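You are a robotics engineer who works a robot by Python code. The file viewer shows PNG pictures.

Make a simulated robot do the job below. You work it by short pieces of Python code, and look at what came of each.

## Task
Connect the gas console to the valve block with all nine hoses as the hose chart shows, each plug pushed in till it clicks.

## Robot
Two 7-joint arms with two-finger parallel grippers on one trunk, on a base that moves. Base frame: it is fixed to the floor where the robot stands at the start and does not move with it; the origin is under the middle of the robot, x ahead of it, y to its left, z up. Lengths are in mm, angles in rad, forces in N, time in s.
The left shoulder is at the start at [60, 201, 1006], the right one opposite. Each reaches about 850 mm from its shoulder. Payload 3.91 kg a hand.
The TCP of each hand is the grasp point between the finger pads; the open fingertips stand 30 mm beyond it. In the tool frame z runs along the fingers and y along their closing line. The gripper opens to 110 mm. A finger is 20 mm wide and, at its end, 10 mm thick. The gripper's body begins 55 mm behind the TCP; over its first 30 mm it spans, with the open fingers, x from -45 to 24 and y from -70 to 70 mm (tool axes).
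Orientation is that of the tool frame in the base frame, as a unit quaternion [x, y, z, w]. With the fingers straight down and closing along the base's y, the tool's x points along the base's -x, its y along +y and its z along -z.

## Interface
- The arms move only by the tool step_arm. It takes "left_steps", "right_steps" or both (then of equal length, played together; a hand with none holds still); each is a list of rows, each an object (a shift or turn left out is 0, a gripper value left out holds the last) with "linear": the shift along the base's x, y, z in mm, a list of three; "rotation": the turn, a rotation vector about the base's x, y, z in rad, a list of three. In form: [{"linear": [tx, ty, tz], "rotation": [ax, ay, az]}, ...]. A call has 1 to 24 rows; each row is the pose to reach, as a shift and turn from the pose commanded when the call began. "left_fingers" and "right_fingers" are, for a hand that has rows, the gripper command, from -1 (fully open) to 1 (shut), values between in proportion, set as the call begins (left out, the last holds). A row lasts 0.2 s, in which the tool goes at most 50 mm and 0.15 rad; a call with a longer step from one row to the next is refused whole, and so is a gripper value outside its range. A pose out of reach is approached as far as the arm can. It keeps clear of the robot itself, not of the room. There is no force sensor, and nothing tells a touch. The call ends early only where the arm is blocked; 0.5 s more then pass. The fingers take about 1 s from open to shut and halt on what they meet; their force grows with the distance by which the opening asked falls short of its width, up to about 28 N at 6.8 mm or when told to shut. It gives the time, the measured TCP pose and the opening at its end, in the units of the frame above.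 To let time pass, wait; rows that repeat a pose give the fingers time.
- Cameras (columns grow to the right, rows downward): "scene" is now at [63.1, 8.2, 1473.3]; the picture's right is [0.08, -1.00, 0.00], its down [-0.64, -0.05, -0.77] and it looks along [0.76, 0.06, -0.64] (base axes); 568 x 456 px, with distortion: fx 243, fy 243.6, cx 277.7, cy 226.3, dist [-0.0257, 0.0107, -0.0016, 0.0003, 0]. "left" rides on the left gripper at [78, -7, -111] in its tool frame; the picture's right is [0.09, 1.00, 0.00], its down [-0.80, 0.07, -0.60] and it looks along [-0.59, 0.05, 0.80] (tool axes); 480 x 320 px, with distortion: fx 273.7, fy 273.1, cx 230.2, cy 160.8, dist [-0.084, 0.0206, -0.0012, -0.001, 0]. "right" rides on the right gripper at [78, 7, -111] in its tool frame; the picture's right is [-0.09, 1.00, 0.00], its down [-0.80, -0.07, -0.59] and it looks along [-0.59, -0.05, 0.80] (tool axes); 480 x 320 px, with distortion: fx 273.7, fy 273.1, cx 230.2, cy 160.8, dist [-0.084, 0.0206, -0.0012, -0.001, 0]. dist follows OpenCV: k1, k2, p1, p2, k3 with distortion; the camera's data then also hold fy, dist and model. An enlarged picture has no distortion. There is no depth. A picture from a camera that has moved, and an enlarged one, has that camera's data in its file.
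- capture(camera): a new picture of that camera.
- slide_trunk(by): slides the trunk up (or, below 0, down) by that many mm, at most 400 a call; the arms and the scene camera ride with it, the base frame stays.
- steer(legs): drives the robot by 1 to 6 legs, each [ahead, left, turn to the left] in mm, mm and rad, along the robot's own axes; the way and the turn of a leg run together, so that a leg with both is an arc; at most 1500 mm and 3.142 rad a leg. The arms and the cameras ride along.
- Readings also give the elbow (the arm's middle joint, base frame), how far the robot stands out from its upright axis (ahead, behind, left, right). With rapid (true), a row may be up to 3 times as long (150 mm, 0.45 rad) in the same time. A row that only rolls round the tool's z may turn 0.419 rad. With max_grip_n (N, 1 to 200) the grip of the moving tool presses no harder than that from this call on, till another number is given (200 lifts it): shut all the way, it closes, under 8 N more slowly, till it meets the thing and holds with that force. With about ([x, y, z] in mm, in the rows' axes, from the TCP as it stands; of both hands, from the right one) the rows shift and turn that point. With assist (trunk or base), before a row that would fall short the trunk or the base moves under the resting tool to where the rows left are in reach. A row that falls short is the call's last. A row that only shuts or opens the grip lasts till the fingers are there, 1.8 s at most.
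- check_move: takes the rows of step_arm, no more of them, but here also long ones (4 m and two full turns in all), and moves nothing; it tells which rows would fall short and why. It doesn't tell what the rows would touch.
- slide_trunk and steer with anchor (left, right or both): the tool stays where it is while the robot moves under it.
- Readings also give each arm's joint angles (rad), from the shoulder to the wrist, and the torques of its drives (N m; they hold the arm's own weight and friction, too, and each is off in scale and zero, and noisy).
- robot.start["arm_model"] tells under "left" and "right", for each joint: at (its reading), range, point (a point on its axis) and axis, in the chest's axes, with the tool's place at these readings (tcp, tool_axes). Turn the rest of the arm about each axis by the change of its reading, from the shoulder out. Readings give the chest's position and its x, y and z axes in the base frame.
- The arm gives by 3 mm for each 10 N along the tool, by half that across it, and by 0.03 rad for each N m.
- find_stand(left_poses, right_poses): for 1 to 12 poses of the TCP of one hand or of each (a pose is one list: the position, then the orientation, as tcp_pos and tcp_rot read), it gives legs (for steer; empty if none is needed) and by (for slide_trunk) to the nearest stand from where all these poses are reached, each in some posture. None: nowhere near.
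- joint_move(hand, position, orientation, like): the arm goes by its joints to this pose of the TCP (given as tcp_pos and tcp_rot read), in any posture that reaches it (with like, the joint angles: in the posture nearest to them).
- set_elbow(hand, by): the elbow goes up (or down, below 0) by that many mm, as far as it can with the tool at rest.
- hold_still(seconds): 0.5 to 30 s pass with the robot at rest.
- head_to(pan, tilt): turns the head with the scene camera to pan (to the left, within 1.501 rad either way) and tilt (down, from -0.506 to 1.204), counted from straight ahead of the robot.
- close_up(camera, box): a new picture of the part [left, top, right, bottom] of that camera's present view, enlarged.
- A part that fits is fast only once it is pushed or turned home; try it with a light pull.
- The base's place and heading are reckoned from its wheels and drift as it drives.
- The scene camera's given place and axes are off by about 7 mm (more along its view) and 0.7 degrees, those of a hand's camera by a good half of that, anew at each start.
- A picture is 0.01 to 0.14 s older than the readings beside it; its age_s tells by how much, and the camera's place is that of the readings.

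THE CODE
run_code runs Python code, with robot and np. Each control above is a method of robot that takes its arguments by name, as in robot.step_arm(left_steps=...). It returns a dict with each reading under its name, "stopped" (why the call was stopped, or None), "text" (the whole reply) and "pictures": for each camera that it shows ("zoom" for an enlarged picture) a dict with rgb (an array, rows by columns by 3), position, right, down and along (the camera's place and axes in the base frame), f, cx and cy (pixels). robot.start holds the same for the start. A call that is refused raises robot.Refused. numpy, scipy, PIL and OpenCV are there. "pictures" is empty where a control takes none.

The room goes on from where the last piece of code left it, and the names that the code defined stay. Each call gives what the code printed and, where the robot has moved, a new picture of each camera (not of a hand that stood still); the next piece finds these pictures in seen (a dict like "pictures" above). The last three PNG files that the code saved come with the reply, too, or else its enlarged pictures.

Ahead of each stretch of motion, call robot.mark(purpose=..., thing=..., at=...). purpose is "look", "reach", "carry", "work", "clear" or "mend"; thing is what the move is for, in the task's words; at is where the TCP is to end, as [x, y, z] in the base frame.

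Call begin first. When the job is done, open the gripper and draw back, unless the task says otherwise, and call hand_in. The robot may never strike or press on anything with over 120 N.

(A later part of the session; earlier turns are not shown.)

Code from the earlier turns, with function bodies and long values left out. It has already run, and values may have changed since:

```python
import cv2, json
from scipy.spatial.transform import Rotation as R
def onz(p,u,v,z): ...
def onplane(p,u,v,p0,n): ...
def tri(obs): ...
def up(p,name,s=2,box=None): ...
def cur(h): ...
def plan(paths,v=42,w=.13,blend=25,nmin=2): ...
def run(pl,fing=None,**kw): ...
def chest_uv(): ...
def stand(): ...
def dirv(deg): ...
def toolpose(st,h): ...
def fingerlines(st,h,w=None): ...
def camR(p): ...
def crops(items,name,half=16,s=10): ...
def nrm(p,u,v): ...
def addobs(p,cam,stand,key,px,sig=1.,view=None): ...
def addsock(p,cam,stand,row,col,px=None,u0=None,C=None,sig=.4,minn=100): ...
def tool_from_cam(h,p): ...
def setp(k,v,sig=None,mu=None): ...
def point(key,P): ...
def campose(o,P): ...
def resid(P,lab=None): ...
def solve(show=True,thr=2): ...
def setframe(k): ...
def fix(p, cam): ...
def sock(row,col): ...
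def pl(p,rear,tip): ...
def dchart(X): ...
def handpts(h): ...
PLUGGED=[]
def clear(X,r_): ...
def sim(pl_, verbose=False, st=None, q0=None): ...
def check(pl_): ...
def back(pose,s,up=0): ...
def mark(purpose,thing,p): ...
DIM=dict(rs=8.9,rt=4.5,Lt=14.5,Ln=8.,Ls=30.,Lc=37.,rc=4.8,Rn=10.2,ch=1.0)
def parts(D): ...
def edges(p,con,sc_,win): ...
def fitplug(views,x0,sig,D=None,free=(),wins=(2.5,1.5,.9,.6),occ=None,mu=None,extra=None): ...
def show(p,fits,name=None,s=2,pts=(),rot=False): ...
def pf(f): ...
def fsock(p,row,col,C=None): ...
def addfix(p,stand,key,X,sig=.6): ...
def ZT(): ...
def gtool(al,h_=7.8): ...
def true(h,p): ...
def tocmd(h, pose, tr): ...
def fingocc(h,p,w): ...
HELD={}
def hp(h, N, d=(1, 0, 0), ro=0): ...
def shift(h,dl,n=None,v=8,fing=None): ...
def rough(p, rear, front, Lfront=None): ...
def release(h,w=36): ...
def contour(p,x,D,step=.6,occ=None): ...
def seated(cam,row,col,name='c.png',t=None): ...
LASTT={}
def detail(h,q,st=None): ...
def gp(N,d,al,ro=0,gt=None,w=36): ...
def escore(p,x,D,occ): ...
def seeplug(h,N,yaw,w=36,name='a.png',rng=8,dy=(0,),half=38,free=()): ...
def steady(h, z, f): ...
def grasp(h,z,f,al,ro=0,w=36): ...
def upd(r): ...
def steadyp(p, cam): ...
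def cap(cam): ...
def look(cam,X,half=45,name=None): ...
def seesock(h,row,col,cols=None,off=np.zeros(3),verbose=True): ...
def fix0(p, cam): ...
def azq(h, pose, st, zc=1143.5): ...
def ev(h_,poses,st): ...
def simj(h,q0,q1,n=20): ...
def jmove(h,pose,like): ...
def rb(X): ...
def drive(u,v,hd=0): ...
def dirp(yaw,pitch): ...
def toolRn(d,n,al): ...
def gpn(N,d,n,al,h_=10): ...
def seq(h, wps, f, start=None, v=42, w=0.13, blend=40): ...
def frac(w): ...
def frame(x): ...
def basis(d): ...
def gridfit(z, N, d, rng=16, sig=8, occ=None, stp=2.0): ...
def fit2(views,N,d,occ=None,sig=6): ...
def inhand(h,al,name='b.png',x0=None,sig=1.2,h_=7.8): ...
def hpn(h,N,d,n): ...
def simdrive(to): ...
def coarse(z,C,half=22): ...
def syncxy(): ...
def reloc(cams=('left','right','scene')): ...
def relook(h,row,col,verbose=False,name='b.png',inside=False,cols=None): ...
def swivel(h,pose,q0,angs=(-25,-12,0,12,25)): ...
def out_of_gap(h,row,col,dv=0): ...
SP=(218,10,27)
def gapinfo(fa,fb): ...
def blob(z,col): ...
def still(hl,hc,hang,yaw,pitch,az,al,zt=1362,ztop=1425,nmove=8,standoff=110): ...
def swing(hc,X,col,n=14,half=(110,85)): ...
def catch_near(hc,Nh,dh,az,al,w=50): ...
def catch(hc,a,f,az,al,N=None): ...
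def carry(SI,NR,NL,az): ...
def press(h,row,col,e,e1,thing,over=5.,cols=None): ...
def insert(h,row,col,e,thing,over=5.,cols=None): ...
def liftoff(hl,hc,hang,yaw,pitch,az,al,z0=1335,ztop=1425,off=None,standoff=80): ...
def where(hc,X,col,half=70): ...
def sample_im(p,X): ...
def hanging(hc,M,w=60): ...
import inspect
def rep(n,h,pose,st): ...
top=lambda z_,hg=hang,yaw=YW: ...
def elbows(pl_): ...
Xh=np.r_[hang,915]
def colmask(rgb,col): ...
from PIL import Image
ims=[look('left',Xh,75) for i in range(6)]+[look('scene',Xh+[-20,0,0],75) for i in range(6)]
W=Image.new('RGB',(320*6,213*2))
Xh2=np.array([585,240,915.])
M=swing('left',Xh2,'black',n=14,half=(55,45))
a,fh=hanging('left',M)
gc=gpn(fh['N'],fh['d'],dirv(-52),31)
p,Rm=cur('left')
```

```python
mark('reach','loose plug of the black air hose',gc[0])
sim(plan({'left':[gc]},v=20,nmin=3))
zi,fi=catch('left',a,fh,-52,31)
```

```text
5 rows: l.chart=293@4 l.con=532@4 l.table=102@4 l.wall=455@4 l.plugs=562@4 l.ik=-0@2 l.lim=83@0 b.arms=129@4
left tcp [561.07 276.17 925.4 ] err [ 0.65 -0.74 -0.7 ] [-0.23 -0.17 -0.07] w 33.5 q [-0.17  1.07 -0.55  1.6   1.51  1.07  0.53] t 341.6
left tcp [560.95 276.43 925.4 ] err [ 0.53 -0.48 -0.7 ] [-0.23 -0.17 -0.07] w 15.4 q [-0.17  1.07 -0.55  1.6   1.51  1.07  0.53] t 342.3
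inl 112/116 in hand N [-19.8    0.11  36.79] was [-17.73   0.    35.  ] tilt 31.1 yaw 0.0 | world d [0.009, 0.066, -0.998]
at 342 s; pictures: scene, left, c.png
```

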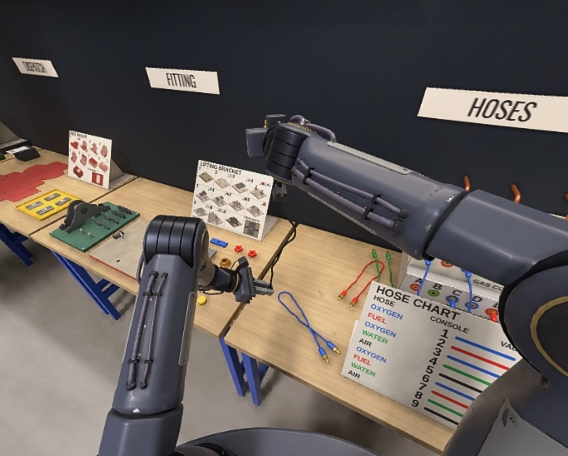

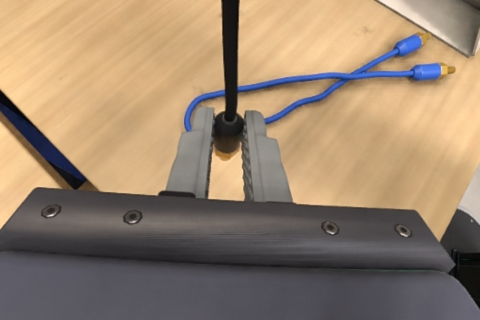

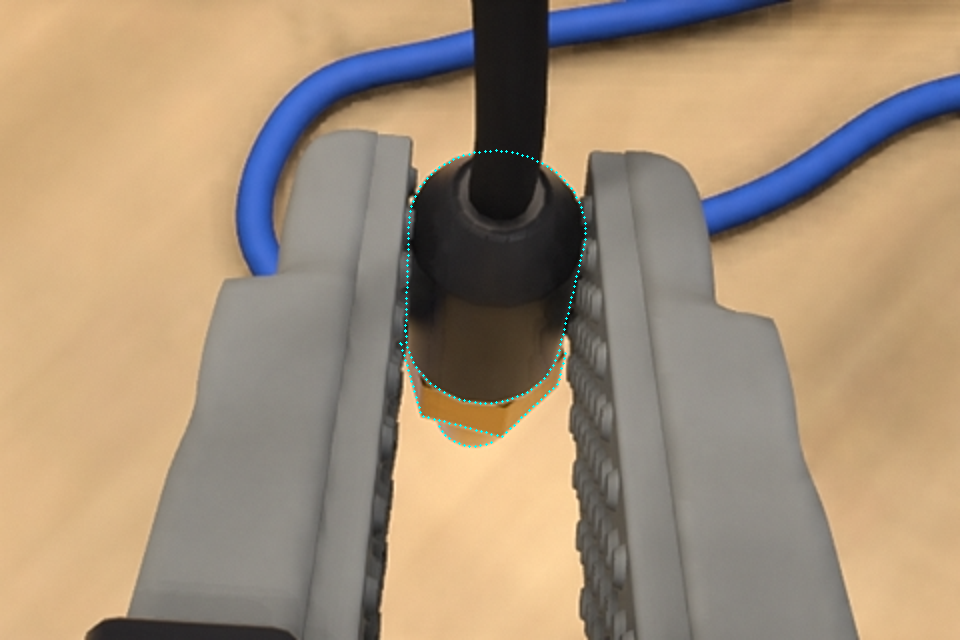

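```python
SI=(205,-500,0)
pl_=carry(SI,[775,-650,1275],[775,-290,1275],-52); check(pl_)
print([ (a[0].round(),b[0].round()) for a,b in list(zip(pl_['left'],pl_['right']))[::3]])
```

```text
21 rows: l.chart=296@0 l.con=536@0 l.table=110@0 l.wall=459@0 l.plugs=566@0 l.ik=-0@17 l.lim=71@6 r.chart=247@20 r.con=321@20 r.table=269@0 r.wall=388@20 r.plugs=417@20 r.ik=-0@5 r.lim=90@20 b.arms=131@0
{'left': array([-1.12,  0.39, -1.19,  1.42,  0.03,  1.01, -0.04]), 'right': array([-0.6 ,  0.3 , -0.25,  1.38, -0.46,  1.1 ,  0.4 ])}
[483, 464, 447, 432, 418, 407, 395, 386, 380, 377, 376, 377, 378, 377, 372, 366, 362, 359, 359, 359, 360]
every row is in reach
[(array([557., 280., 935.]), array([ 607.,  255., 1415.])), (array([540., 301., 986.]), array([ 612.,  203., 1400.])), (array([ 524.,  322., 1041.]), array([ 616.,  152., 1386.])), (array([ 516.,  341., 1101.]), array([ 621.,  101., 1372.])), (array([ 508.,  360., 1161.]), array([ 627.,   56., 1351.])), (array([ 504.,  371., 1220.]), array([ 631.,   45., 1329.])), (array([ 502.,  371., 1275.]), array([ 635.,   40., 1307.]))]
at 342 s; pictures: scene
```

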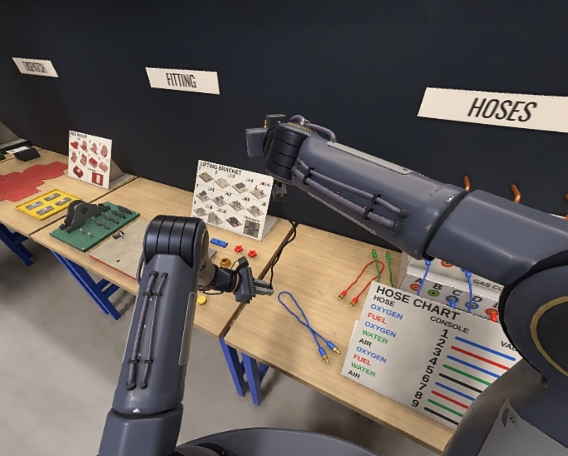

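```python
mark('carry','black air hose',pl_['right'][-1][0]); run(pl_); simdrive(SI)
```

```text
left tcp [ 501.34  370.74 1295.3 ] err [-0.6  -0.81 -0.96] [-0.3   0.1  -0.17] w 15.4 q [-1.17  0.43 -1.28  1.42  0.12  1.02 -0.1 ] t 347.7
right tcp [ 636.34   38.   1298.7 ] err [-0.75 -0.04  0.18] [-0.25  0.04  0.06] w 16.5 q [-0.5   0.29 -0.11  1.37 -0.51  1.13  0.44] t 347.7
l.chart=169 l.con=132 l.table=267 l.wall=257 l.plugs=243 r.chart=163 r.con=129 r.table=267 r.wall=251 r.plugs=242 legL=160 legR=38
at 348 s; pictures: scene, right, left
```

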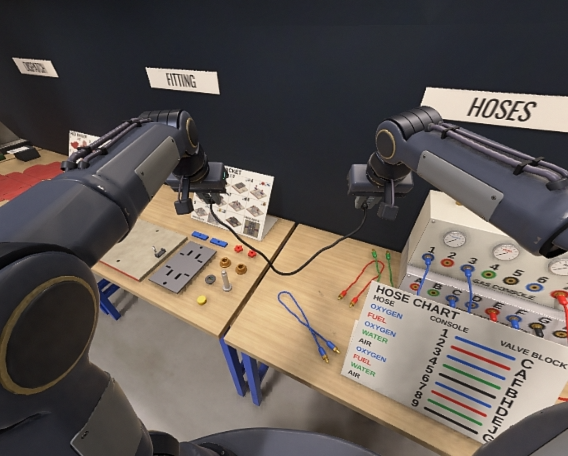

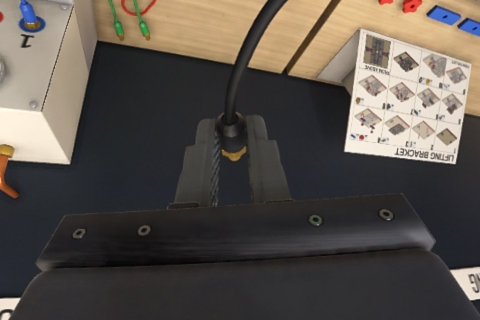

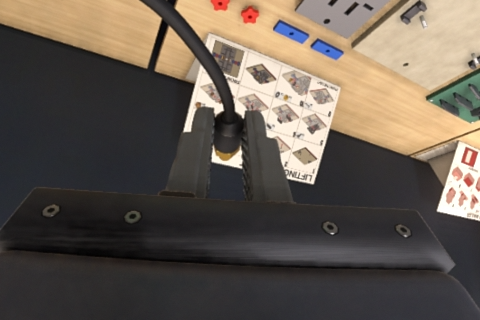

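```python
p=cap('scene'); s=stand(); print(p['position'],s)
fw=dirv(s[2])
for ahead in (440,460,480,500,520,540):
    X=onplane(p,284,273,np.r_[s[:2],0]+ahead*fw,fw); 
    # length of the hose traced in the picture if it lay in a plane from the plugs' rear ends to X
    A=cur('left')[0]+cur('left')[1]@(HELD['left'][0]-36*HELD['left'][1]); B=cur('right')[0]+cur('right')[1]@(HELD['right'][0]-36*HELD['right'][1])
    n=np.cross(B-A,X-A); n/=np.linalg.norm(n)
    pts=np.array([A]+[onplane(p,*px,A,n) for px in [(222,220),(245,243),(268,262),(284,273),(300,270),(322,252),(345,238),(360,225)]]+[B])
    print(ahead,X,np.linalg.norm(np.diff(pts,axis=0),axis=1).sum())
up(p,'a.png',3,box=(180,150,420,320))
```

```text
[ 136.17   18.46 1603.32] [ 81.29 -18.69  21.4 ]
440 [ 479.87  170.13 1146.18] 495.39083042539846
460 [ 498.18  178.21 1121.82] 511.2330311579947
480 [ 516.5   186.3  1097.46] 534.5223479911235
500 [ 534.81  194.38 1073.1 ] 564.2299353076131
520 [ 553.12  202.46 1048.74] 599.3086368460225
540 [ 571.44  210.54 1024.38] 638.8062543500772
at 348 s; pictures: a.png
```

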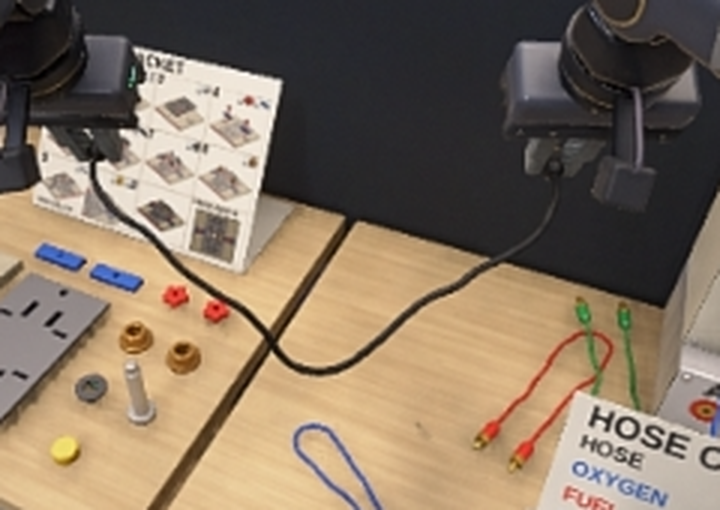

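```python
SI=(200,-492,0)
if simdrive(SI)>25:
    mark('carry','black air hose to the console',hp('right',[770,-642,1275])[0]); drive(*SI); syncxy(); reloc()
    z=look('scene',[760,-570,900],170,'a.png'); zr=look('right',[780,-590,900],170,'b.png')
```

```text
l.chart=168 l.con=135 l.table=267 l.wall=262 l.plugs=245 r.chart=163 r.con=132 r.table=267 r.wall=256 r.plugs=244 legL=160 legR=48
left carried cmd - measured [ 2.5   3.25 -0.04] [ 0.36 -0.19 -0.07]
right carried cmd - measured [1.41 3.74 2.22] [ 0.26 -0.14 -0.19]
drive None [ 208.74 -500.27    1.29] 351.3
[('s', 'c', 2), ('s', 'c', 5), ('s', 'c', 6), ('s', 'b', 1), ('s', 'b', 2), ('s', 'b', 4), ('s', 'b', 8)]
shift [-0.46 -0.9 ] turn 0.11 {'scene': [0.0, 0.0, -0.1]} cost 0.0
stand [ 209.06 -498.09    1.17]
at 352 s; pictures: scene, right, left, a.png, b.png
```

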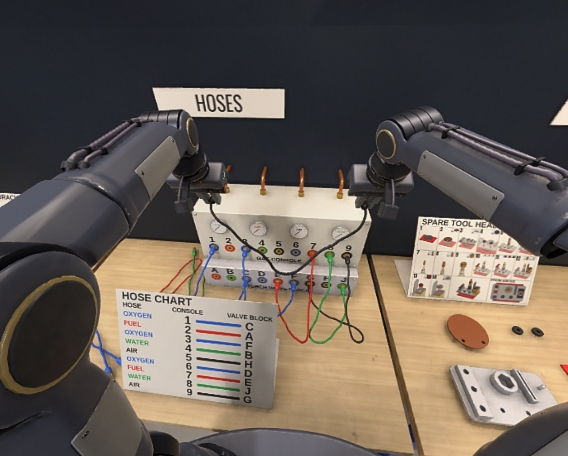

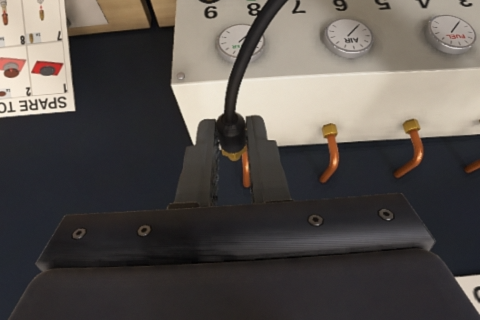

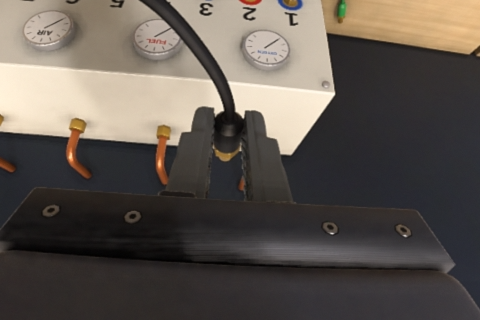

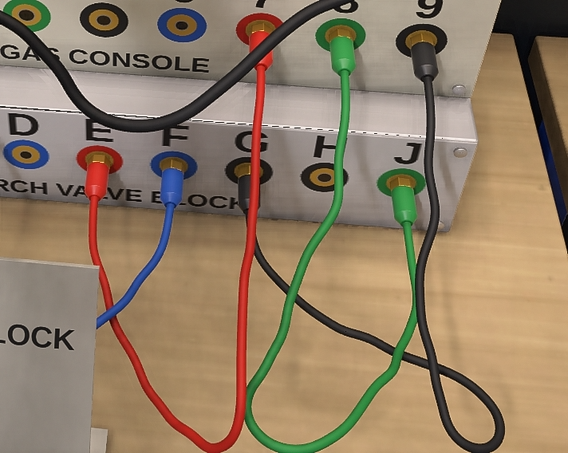

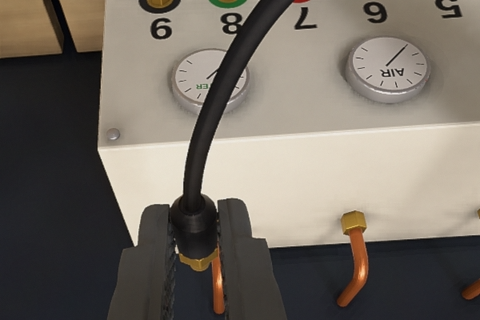

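```python
S=sock('b',8); zs=z
pl_=plan({'right':[hp('right',[780,-628,1090],dirp(0,-10))],'left':[hp('left',[785,-325,1135])]},v=42); Q=sim(pl_)
for h in Q: print(h,Q[h],detail(h,Q[h]))
if check(pl_):
    mark('carry','black air hose plug to H',hp('right',S)[0]); run(pl_)
    zr=look('right',[790,-595,920],130,'b.png'); zs2=look('scene',[760,-570,900],170,'a.png')
```

```text
6 rows: l.chart=104@5 l.con=137@5 l.table=267@0 l.wall=287@5 l.plugs=225@5 l.ik=-0@4 l.lim=94@5 r.chart=173@5 r.con=100@5 r.table=267@0 r.wall=269@5 r.plugs=187@5 r.ik=-0@1 r.lim=92@0 b.arms=175@5
left [-1.01  0.57 -1.07  1.71  0.22  0.6  -0.11] cam=104 brkt=129 body=144 flange=153 | elbow [ 360. -345. 1462.]
right [-0.44  0.5  -0.21  1.62 -0.45  0.81  0.5 ] body=173 cam=180 brkt=199 flange=212 | elbow [ 420. -735. 1444.]
every row is in reach
right tcp [ 752.65 -628.77 1119.1 ] err [-0.11 -0.83  0.41] [-0.46  0.2   0.34] w 16.5 q [-0.4   0.49 -0.15  1.62 -0.49  0.82  0.53] t 354.3
left tcp [ 752.12 -325.7  1157.7 ] err [ 3.08 -0.58  1.44] [-0.17  0.56  0.18] w 15.4 q [-1.02  0.58 -1.09  1.7   0.25  0.62 -0.13] t 354.3
at 354 s; pictures: scene, right, left, b.png, a.png
```

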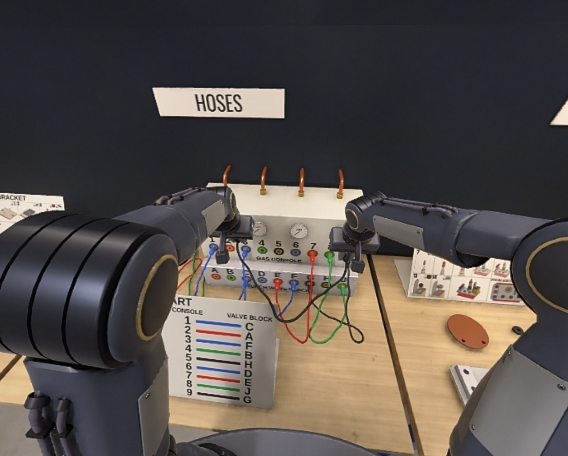

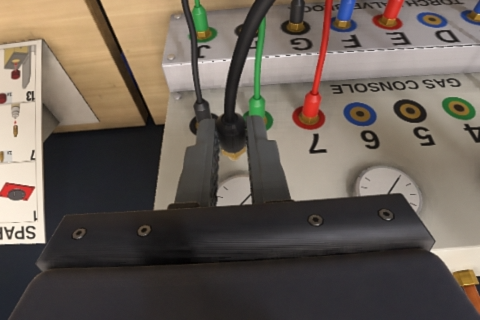

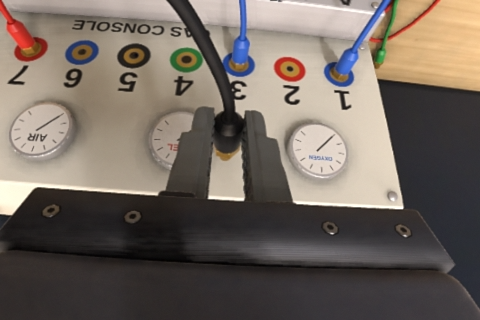

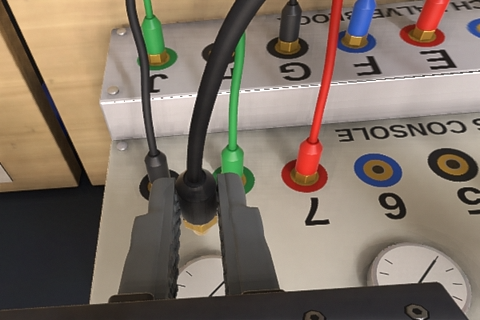

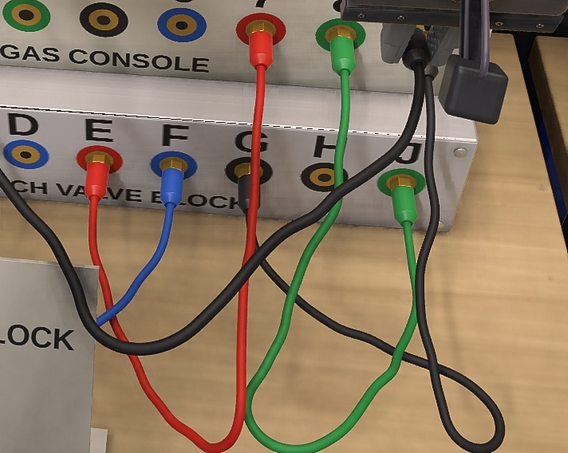

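```python
def curve3(pa,A,pb,B):
    B=np.array(B,float); t=np.linspace(0,len(B)-1,200); Bd=np.stack([np.interp(t,np.arange(len(B)),B[:,i]) for i in range(2)],1); out=[]
    for a in A:
        c=[tri([(pa,*a),(pb,*b)]) for b in Bd]; k=int(np.argmin([np.sum(e) for X,e in c])); out.append(c[k][0]); print('  ',a,c[k][0].round(),np.round(c[k][1],1),k)
    return np.array(out)
print('green'); curve3(zr,[(233,148),(235,110),(238,75),(241,40)],zs2,[(346,72),(346,100),(342,140),(339,180),(335,212),(318,240),(303,270),(290,305),(278,345),(262,380),(250,405)])
print('red'); curve3(zr,[(313,138),(321,100),(328,60),(333,25),(335,3)],zs2,[(261,68),(260,100),(256,140),(254,190),(252,240),(246,290),(243,340),(241,400),(235,435)])
print('black'); curve3(zr,[(153,148),(147,120),(143,80),(139,40),(131,3)],zs2,[(428,80),(432,110),(429,150),(432,200),(432,235),(423,270),(420,310),(428,350),(437,400),(452,432)])
print('floor', onz(zs2,300,450,824),onz(zs2,250,405,824),onz(zs2,215,447,824))
```

```text
green
   (233, 148) [ 822. -604. 1001.] [0.2 0.2] 1
   (235, 110) [ 794. -602.  995.] [0.3 0.3] 24
   (238, 75) [ 775. -600.  986.] [0.3 0.3] 40
   (241, 40) [ 755. -598.  982.] [0.2 0.2] 53
red
   (313, 138) [ 826. -545.  993.] [0.1 0.1] 2
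   (321, 100) [ 797. -544.  988.] [0.2 0.2] 29
   (328, 60) [ 774. -543.  979.] [0.1 0.1] 50
   (333, 25) [ 756. -542.  972.] [0.2 0.2] 64
   (335, 3) [ 746. -542.  968.] [0. 0.] 72
black
   (153, 148) [ 821. -662.  997.] [0.2 0.2] 3
   (147, 120) [ 802. -663.  989.] [0.2 0.2] 24
   (143, 80) [ 787. -664.  965.] [0.2 0.2] 45
   (139, 40) [ 755. -660.  972.] [0.1 0.1] 59
   (131, 3) [ 749. -665.  938.] [0. 0.] 80
floor [ 638.02 -584.02  824.  ] [ 666.15 -550.37  824.  ] [ 634.55 -526.56  824.  ]
at 354 s; pictures: none, as the robot has not moved
```

```python
print(LASTT)
pre=hp('right',S-[24,0,0])
wR=[hp('right',[786,-630,1010],dirp(0,-10)),hp('right',[790,-629,950],dirp(0,-8)),hp('right',[795,-610,905],dirp(0,-3)),pre]
pl_={'right':seq('right',wR,frac([.5,1,1,.9,.8,.7,.6,.5,.35,.2]),blend=25),'left':seq('left',[hp('left',[790,-345,1100])],frac([.5,1,1,.9,.8,.7,.6,.5,.35,.2]))}
Q=sim(pl_)
for h in Q: print(h,Q[h],detail(h,Q[h]))
check(pl_)
```

```text
{}
right largest step 0.8
left largest step 0.15
10 rows: l.chart=70@9 l.con=114@9 l.table=267@0 l.wall=281@9 l.plugs=192@9 l.ik=-0@5 l.lim=91@9 r.chart=112@9 r.con=66@9 r.table=118@9 r.wall=263@3 r.plugs=50@6 r.ik=-0@5 r.lim=87@8 b.arms=142@9
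left [-0.95  0.63 -0.97  1.75  0.22  0.5  -0.07] cam=70 brkt=97 flange=125 body=125 | elbow [ 379. -356. 1455.]
right [-0.61  1.07 -0.6   1.78 -0.56 -0.04  0.89] wrist=112 fore0=117 fore1=118 link2=119 | elbow [ 513. -594. 1352.]
every row is in reach
at 354 s; pictures: scene
```

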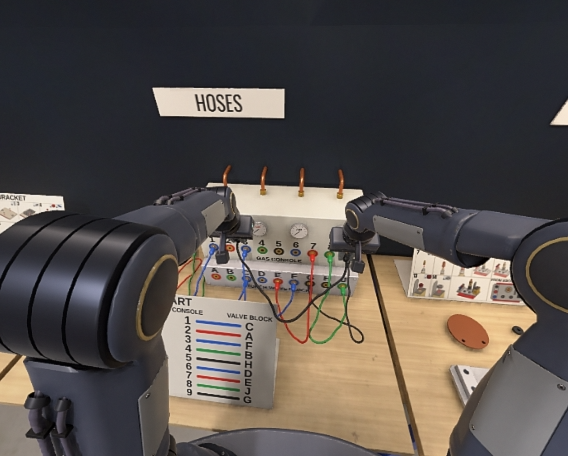

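```python
run(pl_)
e=relook('right','b',8,verbose=True); look('scene',[760,-570,900],170,'a.png')
```

```text
right tcp [ 767.82 -601.97  904.4 ] err [-0.37  1.75  1.3 ] [0.06 0.1  0.36] w 16.5 q [-0.61  1.06 -0.6   1.78 -0.59 -0.04  0.92] t 356.8
left tcp [ 755.94 -344.19 1122.3 ] err [1.91 0.92 1.04] [-0.17  0.56  0.18] w 15.4 q [-0.98  0.65 -1.01  1.74  0.29  0.52 -0.12] t 356.8
   b 8 [ 0.   -1.3   0.42] 94 0.14 [17.91 11.01]
panel shift [ 0.16 -1.3   0.33] sd [1.14 0.1  0.42] n 1
inl 100/111 in hand N [-15.39  -0.14  36.44] was [-15.49  -0.06  36.4 ] tilt 30.6 yaw -0.4 | world d [1.0, -0.003, -0.006]
>> tip - socket [-11.44   0.96   1.24] nut - socket [-25.44   1.01   1.32]  true-cmd [-1.29  0.93  1.52] | torques [-7.28, -10.05, -1.13, -3.63, 0.15, -0.46, -0.09]
at 357 s; pictures: scene, right, left, b.png, a.png
```

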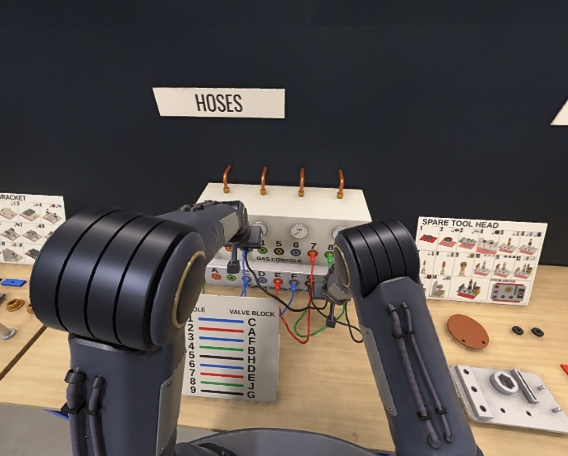

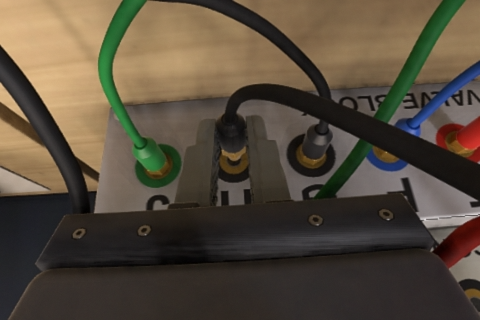

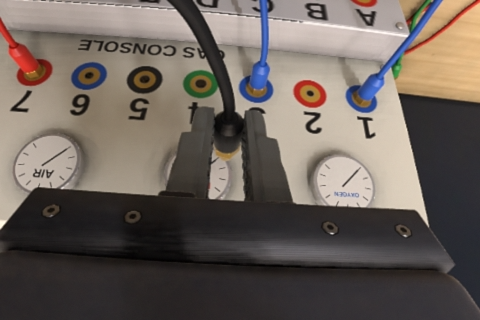

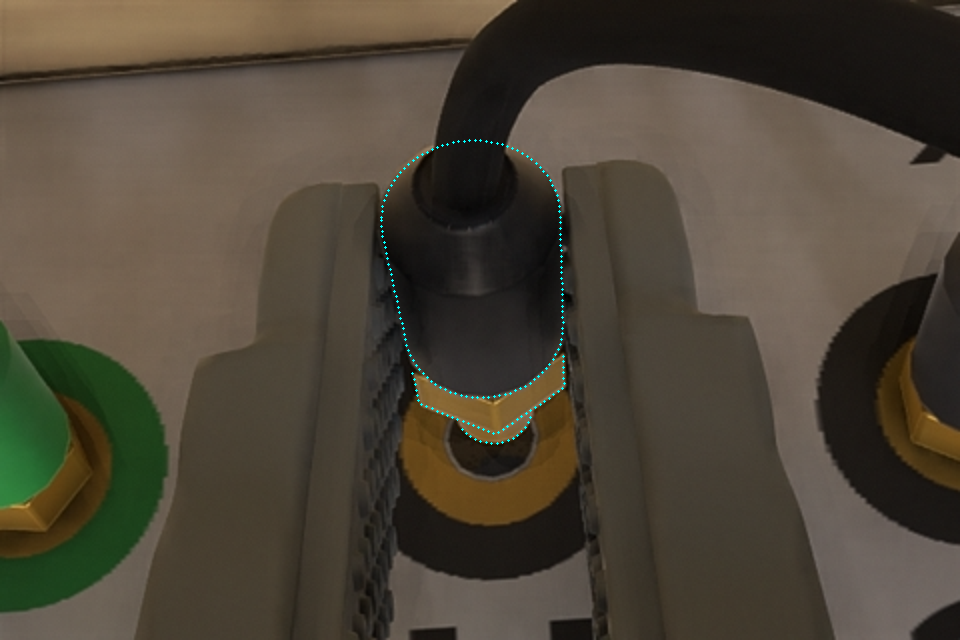

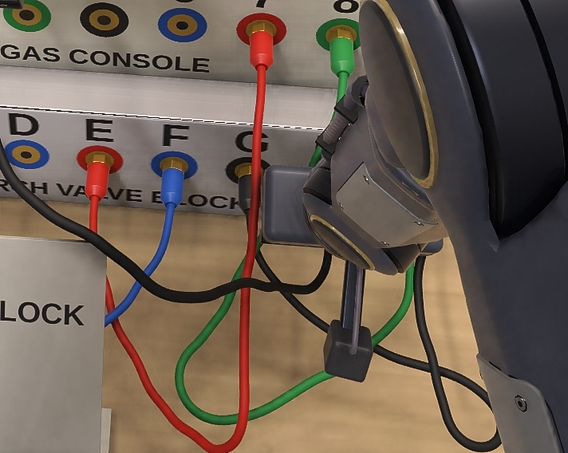

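```python
src=inspect.getsource(seesock).replace("obs=[]; cols=cols or","obs=[]; expl=cols is not None; cols=cols or").replace("if (rw,c) in PLUGGED and (rw,c)!=(row,col): continue","if (rw,c) in PLUGGED and (rw,c)!=(row,col) and not expl: continue")
exec(src)
e=relook('right','b',8,verbose=True,cols=[7,8,9])
```

```text
b 7 [ 0.   -1.3   0.24] 137 0.11 [18.21 11.19]
   b 8 [ 0.   -1.28  0.44] 93 0.13 [17.91 11.  ]
   b 9 [ 0.   -1.25  0.11] 137 0.12 [18.21 11.24]
panel shift [ 0.1  -1.27  0.33] sd [0.19 0.05 0.08] n 3
inl 100/111 in hand N [-15.36  -0.14  36.39] was [-15.39  -0.14  36.44] tilt 30.6 yaw -0.5 | world d [1.0, -0.004, -0.006]
>> tip - socket [-11.42   0.92   1.27] nut - socket [-25.42   0.97   1.36]  true-cmd [-1.22  0.9   1.52] | torques [-7.28, -10.05, -1.13, -3.63, 0.15, -0.46, -0.09]
at 357 s; pictures: b.png
```

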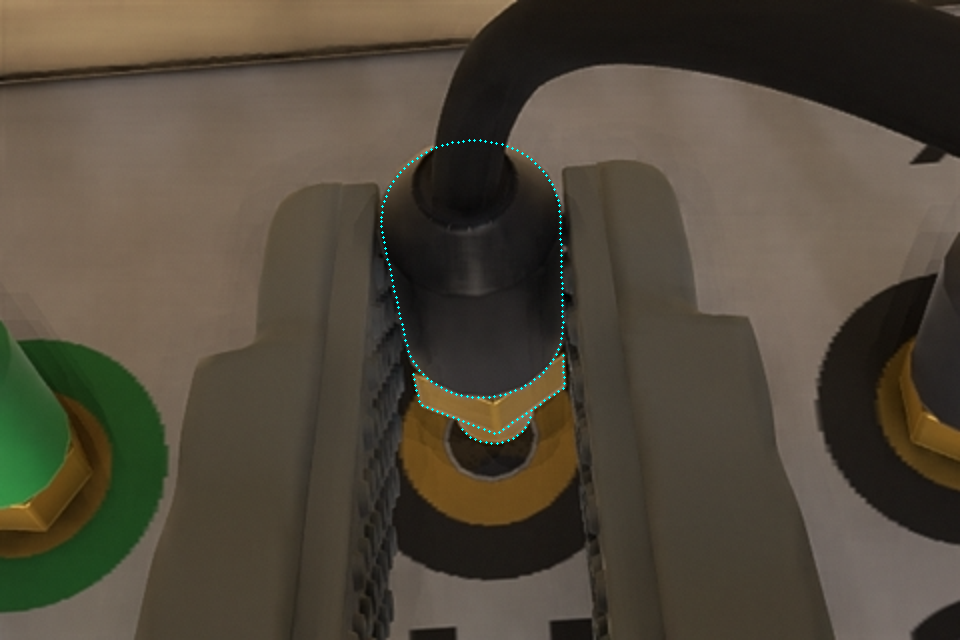

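```python
ok,e3=insert('right','b',8,e,'black air hose plug into H',cols=[7,8,9]); print(ok,PLUGGED)
```

```text
right tcp [ 783.03 -603.89  902.7 ] err [-1.57  0.75  0.87] [-0.01 -0.12  0.46] w 16.5 q [-0.56  1.07 -0.57  1.73 -0.61 -0.01  0.9 ] t 358.2
panel shift [ 0.85  0.43 -0.28] sd [0.18 0.06 0.08] n 3
inl 89/100 in hand N [-15.68  -0.15  36.56] was [-15.36  -0.14  36.39] tilt 30.1 yaw -0.5 | world d [1.0, -0.001, 0.008]
>> tip - socket [ 4.41 -0.1  -0.15] nut - socket [-9.59 -0.08 -0.26] gap if on axis -10.14 (ray -0.6) true-cmd [-2.31  0.7   0.98] | torques [-5.76, -10.77, -1.99, -6.43, 0.02, -0.79, -0.02]
right tcp [ 792.27 -603.83  901.6 ] err [-6.33  0.82 -0.23] [-0.25  0.29  0.26] w 16.1 q [-0.52  1.07 -0.53  1.68 -0.61  0.04  0.88] t 359.4
panel shift [ 0.77 -0.52  0.21] sd [0.2  0.07 0.11] n 2
inl 87/97 in hand N [-15.75  -0.09  36.8 ] was [-15.68  -0.15  36.56] tilt 30.7 yaw -0.2 | world d [1.0, -0.004, -0.012]
>> tip - socket [14.21  0.01 -0.39] nut - socket [ 0.21  0.06 -0.22] gap if on axis -0.23 (ray -0.5) true-cmd [-6.47  1.06  1.49] | torques [-4.95, -13.21, -3.53, -10.76, 0.06, -1.79, 0.03]
right tcp [ 792.08 -603.76  901.3 ] err [ 2.03  0.88 -0.53] [-0.07 -0.36  0.11] w 16.1 q [-0.55  1.07 -0.56  1.7  -0.6   0.01  0.89] t 360.3
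panel shift [-0.72 -1.32  0.78] sd [0.21 0.06 0.11] n 3
inl 92/100 in hand N [-15.79  -0.08  36.85] was [-15.75  -0.09  36.8 ] tilt 30.7 yaw -0.3 | world d [1.0, -0.003, 0.002]
>> tip - socket [14.23  0.03 -0.09] nut - socket [ 0.23  0.07 -0.11] gap if on axis 0.01 (ray -0.2) true-cmd [1.73 0.98 1.18] | torques [-7.33, -11.13, -1.21, -2.46, 0.17, 0.31, -0.01]
HOLDS push lag [-5.25  0.16 -0.03] pull lag [ 2.95  0.08 -0.34]
True [('b', 7), ('c', 9), ('b', 9), ('c', 8), ('c', 7), ('b', 5), ('b', 3), ('c', 1), ('b', 6), ('c', 3), ('b', 8)]
at 360 s; pictures: scene, right, b.png
```

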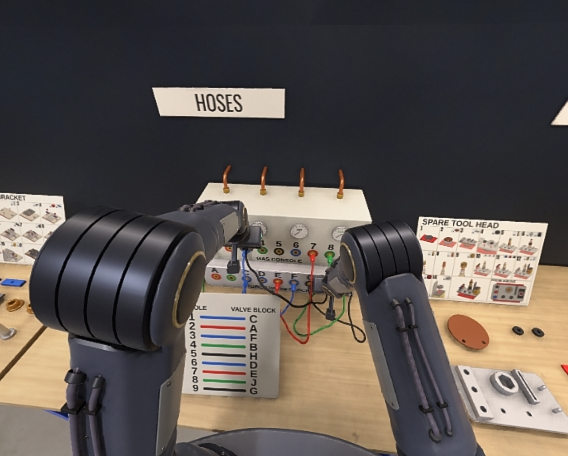

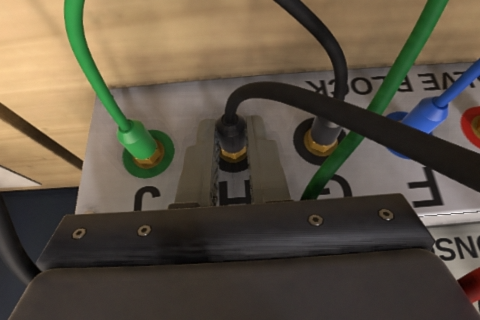

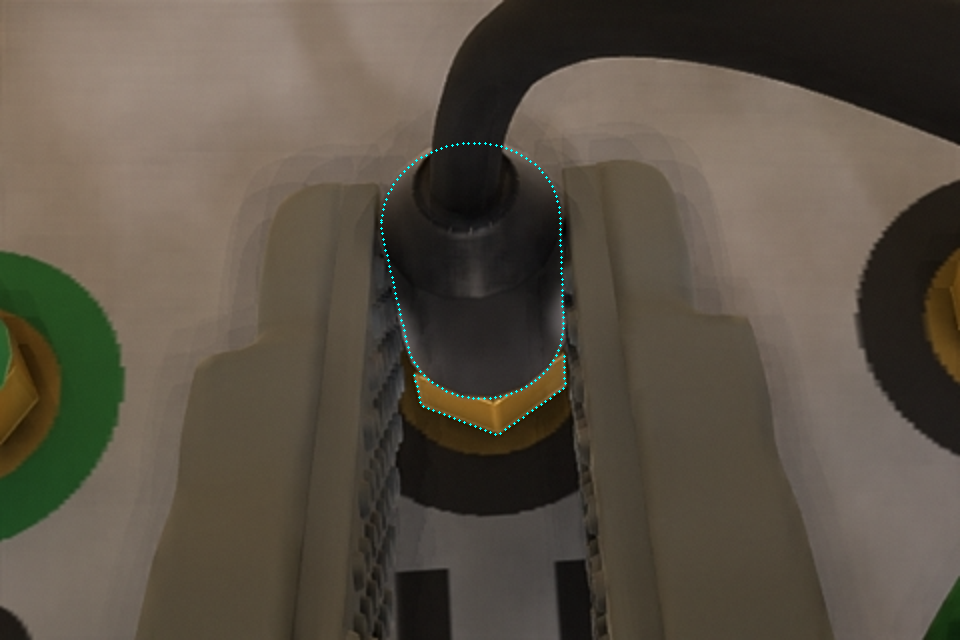

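```python
S5=sock('c',5)
wR=out_of_gap('right','b',8,dv=-30)+[hp('right',[730,-660,1170],dirp(0,-10))]
wL=[hp('left',[805,-400,1040]),hp('left',S5-[40,0,-6]),hp('left',S5-[26,0,0])]
fr_=frac([.5,1,1,1,1,1,1,1,.9,.7,.4,.2])
pl_={'right':seq('right',wR,fr_),'left':seq('left',wL,frac([.1,.3,.6,1,1,1,1,1,.9,.7,.4,.2]),blend=20)}
Q=sim(pl_)
for h in Q: print(h,Q[h],detail(h,Q[h]))
check(pl_)
```

```text
right largest step 0.79
left largest step 0.43
12 rows: l.chart=18@7 l.con=43@11 l.table=230@11 l.wall=233@11 l.plugs=88@11 l.ik=-0@9 l.lim=90@1 r.chart=121@0 r.con=61@0 r.table=133@0 r.wall=248@0 r.plugs=32@0 r.ik=-0@10 r.lim=91@1 b.arms=97@6
left [-0.83  0.97 -0.76  1.59  0.32  0.34  0.06] cam=40 brkt=72 link2=82 wrist=90 | elbow [ 456. -423. 1391.]
right [-0.5   0.25 -0.22  1.67 -0.45  1.01  0.45] body=219 cam=255 brkt=269 flange=272 | elbow [ 349. -775. 1463.]
every row is in reach
at 360 s; pictures: scene
```

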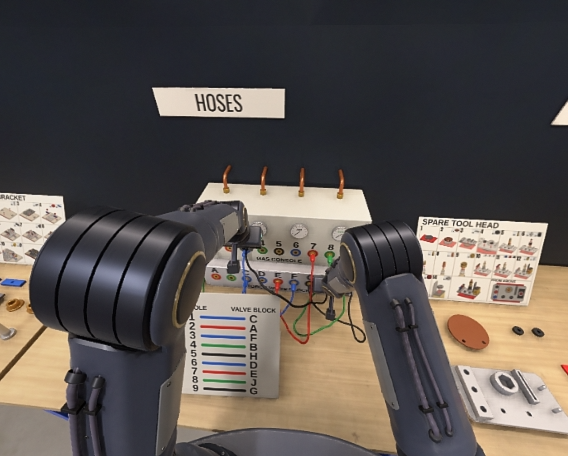

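```python
wL=[hp('left',[818,-385,1065]),hp('left',S5-[33,-4,-16]),hp('left',S5-[26,0,0])]
pl_['left']=seq('left',wL,frac([.1,.3,.6,1,1,1,1,1,.9,.7,.4,.2]),blend=15); Q=sim(pl_)
mark('clear','black air hose plug in H',wR[-1][0]); release('right',36)
mark('carry','black air hose plug to console 5',hp('left',S5)[0]); run(pl_)
e=relook('left','c',5,verbose=True); look('scene',[760,-520,920],200,'a.png')
```

```text
left largest step 0.42
12 rows: l.chart=32@8 l.con=43@11 l.table=230@11 l.wall=233@11 l.plugs=88@11 l.ik=-0@8 l.lim=91@0 r.chart=121@0 r.con=61@0 r.table=133@0 r.wall=248@0 r.plugs=32@0 r.ik=-0@10 r.lim=91@1 b.arms=99@6
right tcp [ 790.4  -604.03  904.  ] err [0.35 0.62 2.17] [-0.12  0.01  0.08] w 36.1 q [-0.55  1.07 -0.55  1.7  -0.6   0.02  0.89] t 361.2
right tcp [ 703.47 -660.76 1198.2 ] err [ 1.28 -0.84 -0.67] [-0.32 -0.03  0.39] w 36.3 q [-0.43  0.25 -0.13  1.67 -0.48  1.02  0.47] t 364.0
left tcp [ 802.43 -429.24 1015.5 ] err [ 0.16  0.03 -0.69] [-0.03  0.17 -0.11] w 15.4 q [-0.84  0.99 -0.8   1.59  0.41  0.35 -0.02] t 364.0
   c 4 [ 0.   -0.25 -1.44] 159 0.1 [18.31 11.25]
   c 5 [ 0.   -0.32 -0.46] 77 0.19 [17.34 10.59]
   c 6 [ 0.   -1.06 -1.19] 180 0.1 [18.29 11.21]
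panel shift [-1.58 -0.66 -0.6 ] sd [0.14 0.05 0.07] n 3
inl 106/117 in hand N [-19.73   0.2   36.51] was [-19.8    0.11  36.79] tilt 30.4 yaw 0.6 | world d [1.0, 0.009, 0.01]
>> tip - socket [-12.11   0.23   1.68] nut - socket [-26.11   0.1    1.54]  true-cmd [0.15 0.12 1.44] | torques [-5.28, -12.29, -1.93, -5.03, 0.24, -0.76, 0.12]
at 364 s; pictures: scene, right, left, b.png, a.png
```

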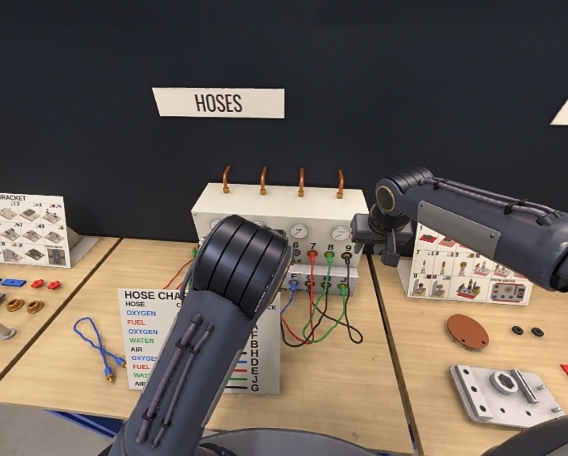

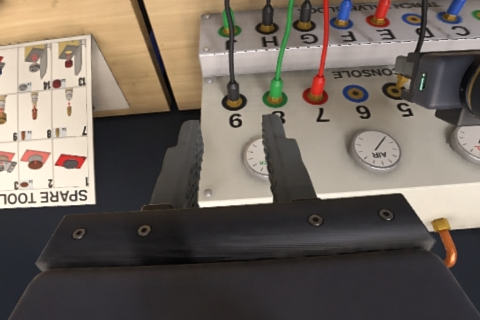

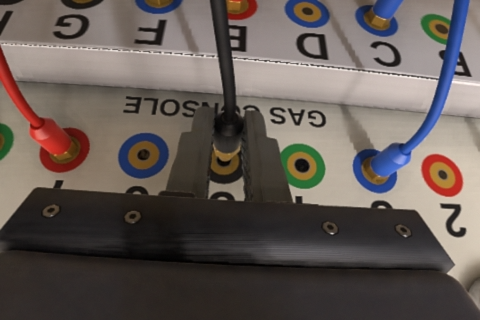

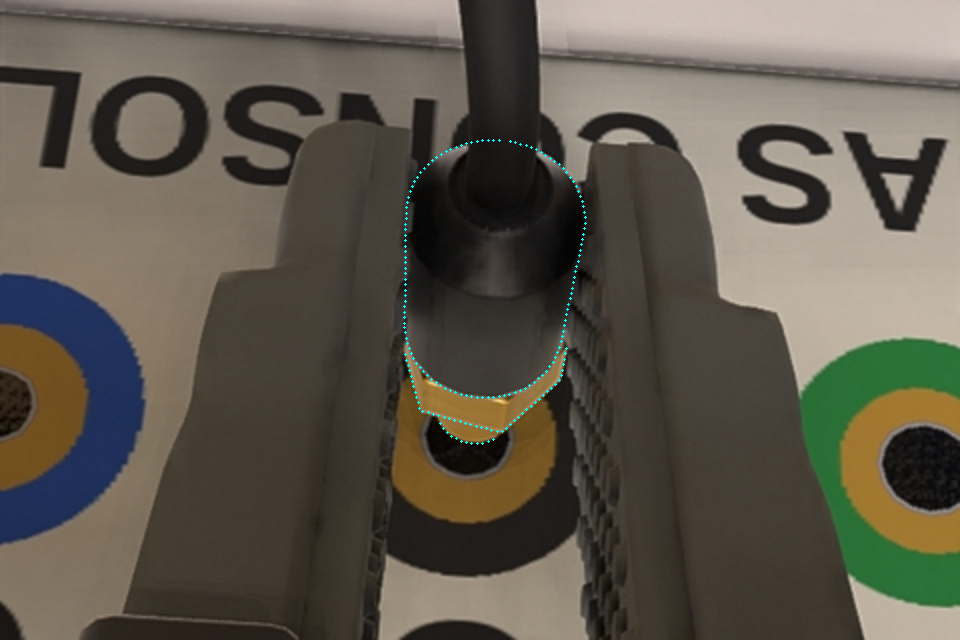

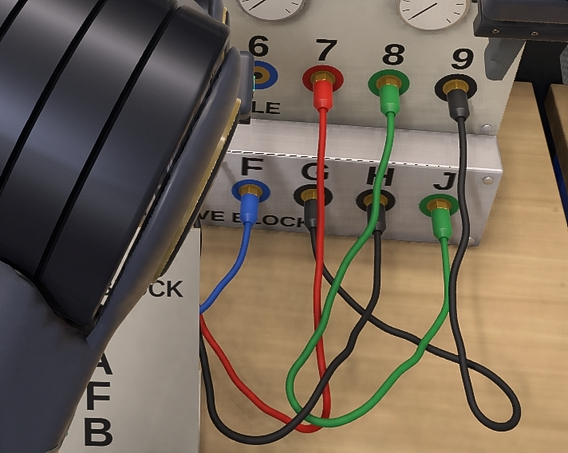

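```python
ok,e3=insert('left','c',5,e,'black air hose plug into console 5',cols=[3,4,6,7]); print(ok,PLUGGED)
```

```text
left tcp [ 818.13 -430.37 1016.1 ] err [-1.25 -0.88  1.58] [ 0.03  0.53 -0.12] w 15.4 q [-0.82  1.02 -0.81  1.52  0.44  0.39 -0.04] t 365.2
panel shift [-0.45 -0.2  -0.1 ] sd [0.08 0.04 0.05] n 4
inl 89/107 in hand N [-20.12   0.2   36.94] was [-19.73   0.2   36.51] tilt 30.5 yaw 0.4 | world d [1.0, 0.005, 0.003]
>> tip - socket [ 3.88 -0.1   0.46] nut - socket [-10.12  -0.16   0.42] gap if on axis -9.23 (ray 1.0) true-cmd [-1.42  0.06  2.31] | torques [-5.29, -13.54, -2.95, -7.34, 0.33, -1.35, 0.07]
left tcp [ 828.7  -429.82 1015.5 ] err [-4.68 -0.33  0.98] [ 0.05  0.67 -0.13] w 15.4 q [-0.8   1.04 -0.81  1.47  0.44  0.42 -0.04] t 366.3
panel shift [-0.36 -1.08 -0.57] sd [0.08 0.04 0.05] n 4
inl 96/110 in hand N [-20.27   0.21  37.01] was [-20.12   0.2   36.94] tilt 30.6 yaw 0.5 | world d [1.0, 0.005, -0.004]
>> tip - socket [13.41 -0.01  0.16] nut - socket [-0.59 -0.08  0.22] gap if on axis -0.14 (ray 0.5) true-cmd [-5.96  0.19  2.29] | torques [-2.73, -12.64, -2.96, -8.95, 0.27, -2.72, 0.03]
left tcp [ 827.18 -430.24 1015.6 ] err [ 3.21 -0.75  1.08] [ 0.02 -0.17 -0.1 ] w 15.4 q [-0.81  1.03 -0.81  1.5   0.44  0.39 -0.04] t 367.1
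panel shift [-1.89  0.11 -0.75] sd [0.08 0.04 0.05] n 4
inl 100/110 in hand N [-20.36   0.21  37.07] was [-20.27   0.21  37.01] tilt 30.5 yaw 0.4 | world d [1.0, 0.005, 0.014]
>> tip - socket [13.37  0.01  0.33] nut - socket [-0.63 -0.06  0.13] gap if on axis -0.34 (ray 0.3) true-cmd [2.99 0.15 1.66] | torques [-5.72, -12.54, -0.7, -3.39, 0.31, 0.28, -0.01]
HOLDS push lag [-6.11  0.07  0.85] pull lag [2.83 0.03 0.22]
True [('b', 7), ('c', 9), ('b', 9), ('c', 8), ('c', 7), ('b', 5), ('b', 3), ('c', 1), ('b', 6), ('c', 3), ('b', 8), ('c', 5)]
at 367 s; pictures: scene, left, b.png
```

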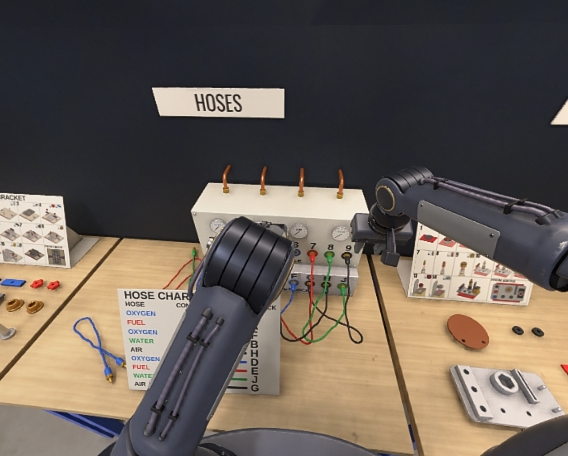

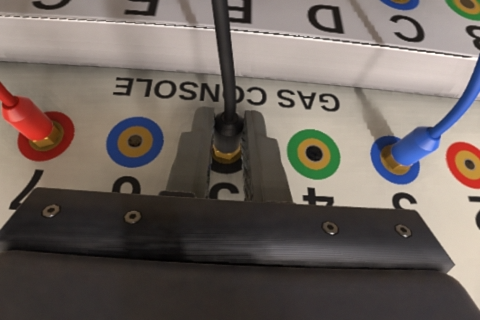

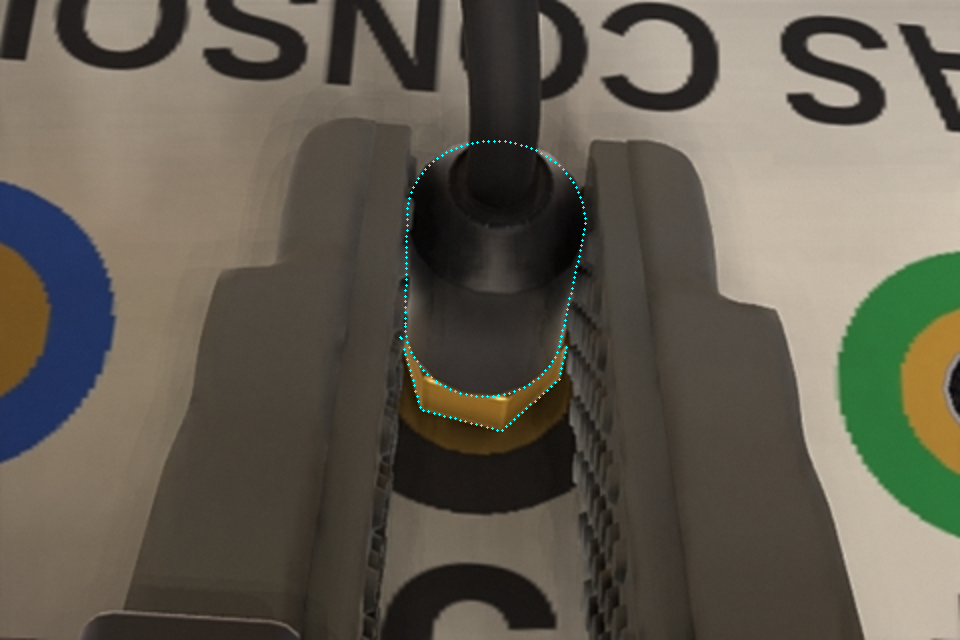

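```python
DIM['rt']=4.0
z=look('scene',[520,110,829],190,'a.png'); print(stand())
```

```text
[ 209.41 -498.      1.17]
at 367 s; pictures: a.png
```

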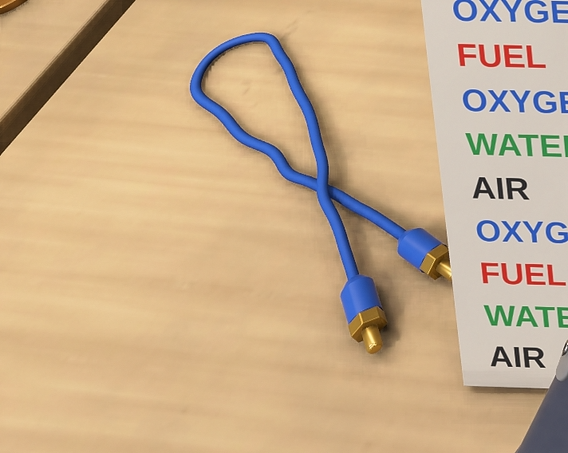

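```python
N1,y1=rough(z,(354,278),(372,340)); N2,y2=rough(z,(404,236),(447,268)); print(N1,y1,N2,y2, 'cross',onz(z,322,188,826),'U',onz(z,225,45,824))
z1,f1=seeplug('scene',N1,y1,name='b.png',dy=(-8,0,8)); z2,f2=seeplug('scene',N2,y2,name='c.png',dy=(-8,0,8))
BL1,BL2=f1,f2
for st in [SP,(80,-20,22),(80,-20,0),(100,100,-20),(60,150,-30),(120,0,-20),(60,-100,0),(100,250,-45)]:
    print(st)
    for h,al in(('left',26),('right',31)):
        rep(h+' BL1',h,gp(f1['N'],dirv(np.degrees(f1['x'][3])),al),st)
```

```text
[473.73  23.62 829.  ] -133.36959455849902 [511.01   0.52 829.  ] -111.55625274450414 cross [547.87 107.44 826.  ] U [634.87 244.41 824.  ]
N [473.47  23.14 829.01] yaw/pitch/roll [-132.65    0.71    0.02] inl 226/252 sd [0.07 0.15 0.2 ] [0.18 0.43]
N [511.02   0.81 829.  ] yaw/pitch/roll [-111.32    0.9     2.6 ] inl 172/195 sd [0.08 0.15 0.2 ] [0.17 0.48]
(218, 10, 27)
   left BL1 34 [-0.72  1.22 -0.1   1.81  0.39  0.61 -2.42] ext 403 chart=34 con=310 table=71 wall=434 plugs=340
   right BL1 15 [-0.45  1.11 -0.15  1.98 -0.22  0.74 -2.86] ext 357 chart=39 con=310 table=66 wall=410 plugs=339
(80, -20, 22)
   left BL1 34 [-0.54  1.32 -0.15  1.33  0.26  0.94 -2.36] ext 512 chart=34 con=310 table=71 wall=434 plugs=340
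   right BL1 11 [-0.61  1.33 -0.57  1.45  0.2   1.12  2.89] ext 486 chart=39 con=310 table=66 wall=422 plugs=339
(80, -20, 0)
   left BL1 34 [-0.2   1.08 -0.18  1.68  0.28  0.72 -2.41] ext 434 chart=34 con=310 table=71 wall=434 plugs=340
   right BL1 10 [-0.84  1.55 -0.49  1.05  0.16  1.36  2.9 ] ext 562 chart=39 con=310 table=66 wall=422 plugs=339
(100, 100, -20)
   left BL1 34 [-0.14  0.99 -0.19  1.89  0.51  0.49 -2.39] ext 380 chart=34 con=310 table=71 wall=434 plugs=340
   right BL1 17 [-0.89  1.51 -0.31  1.14 -0.12  1.27  2.83] ext 547 chart=39 con=310 table=66 wall=422 plugs=339
(60, 150, -30)
   left BL1 34 [-0.05  0.98 -0.23  1.81  0.55  0.55 -2.36] ext 402 chart=34 con=310 table=71 wall=434 plugs=340
   right BL1 28 [-0.86  1.64 -0.25  0.83 -0.24  1.43  2.72] ext 596 chart=39 con=310 table=66 wall=422 plugs=339
(120, 0, -20)
   left BL1 34 [ 0.19  0.86 -0.09  2.07  0.24  0.41 -2.43] ext 333 chart=34 con=310 table=71 wall=434 plugs=340
   right BL1 11 [-1.09  1.64 -0.38  0.93  0.1   1.42  2.89] ext 581 chart=39 con=310 table=66 wall=422 plugs=339
(60, -100, 0)
   left BL1 34 [-0.11  1.05 -0.31  1.62  0.32  0.83 -2.61] ext 448 chart=34 con=310 table=71 wall=434 plugs=340
   right BL1 1 [-0.83  1.79 -0.59  0.51  0.31  1.67  2.99] ext 629 chart=39 con=310 table=66 wall=422 plugs=339
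(100, 250, -45)
   left BL1 34 [ 0.06  0.93 -0.13  1.91  0.61  0.37 -2.24] ext 376 chart=34 con=310 table=71 wall=434 plugs=340
   right BL1 39 [-0.9   1.6  -0.19  0.93 -0.39  1.33  2.6 ] ext 582 chart=39 con=310 table=66 wall=422 plugs=339
at 367 s; pictures: b.png, c.png
```

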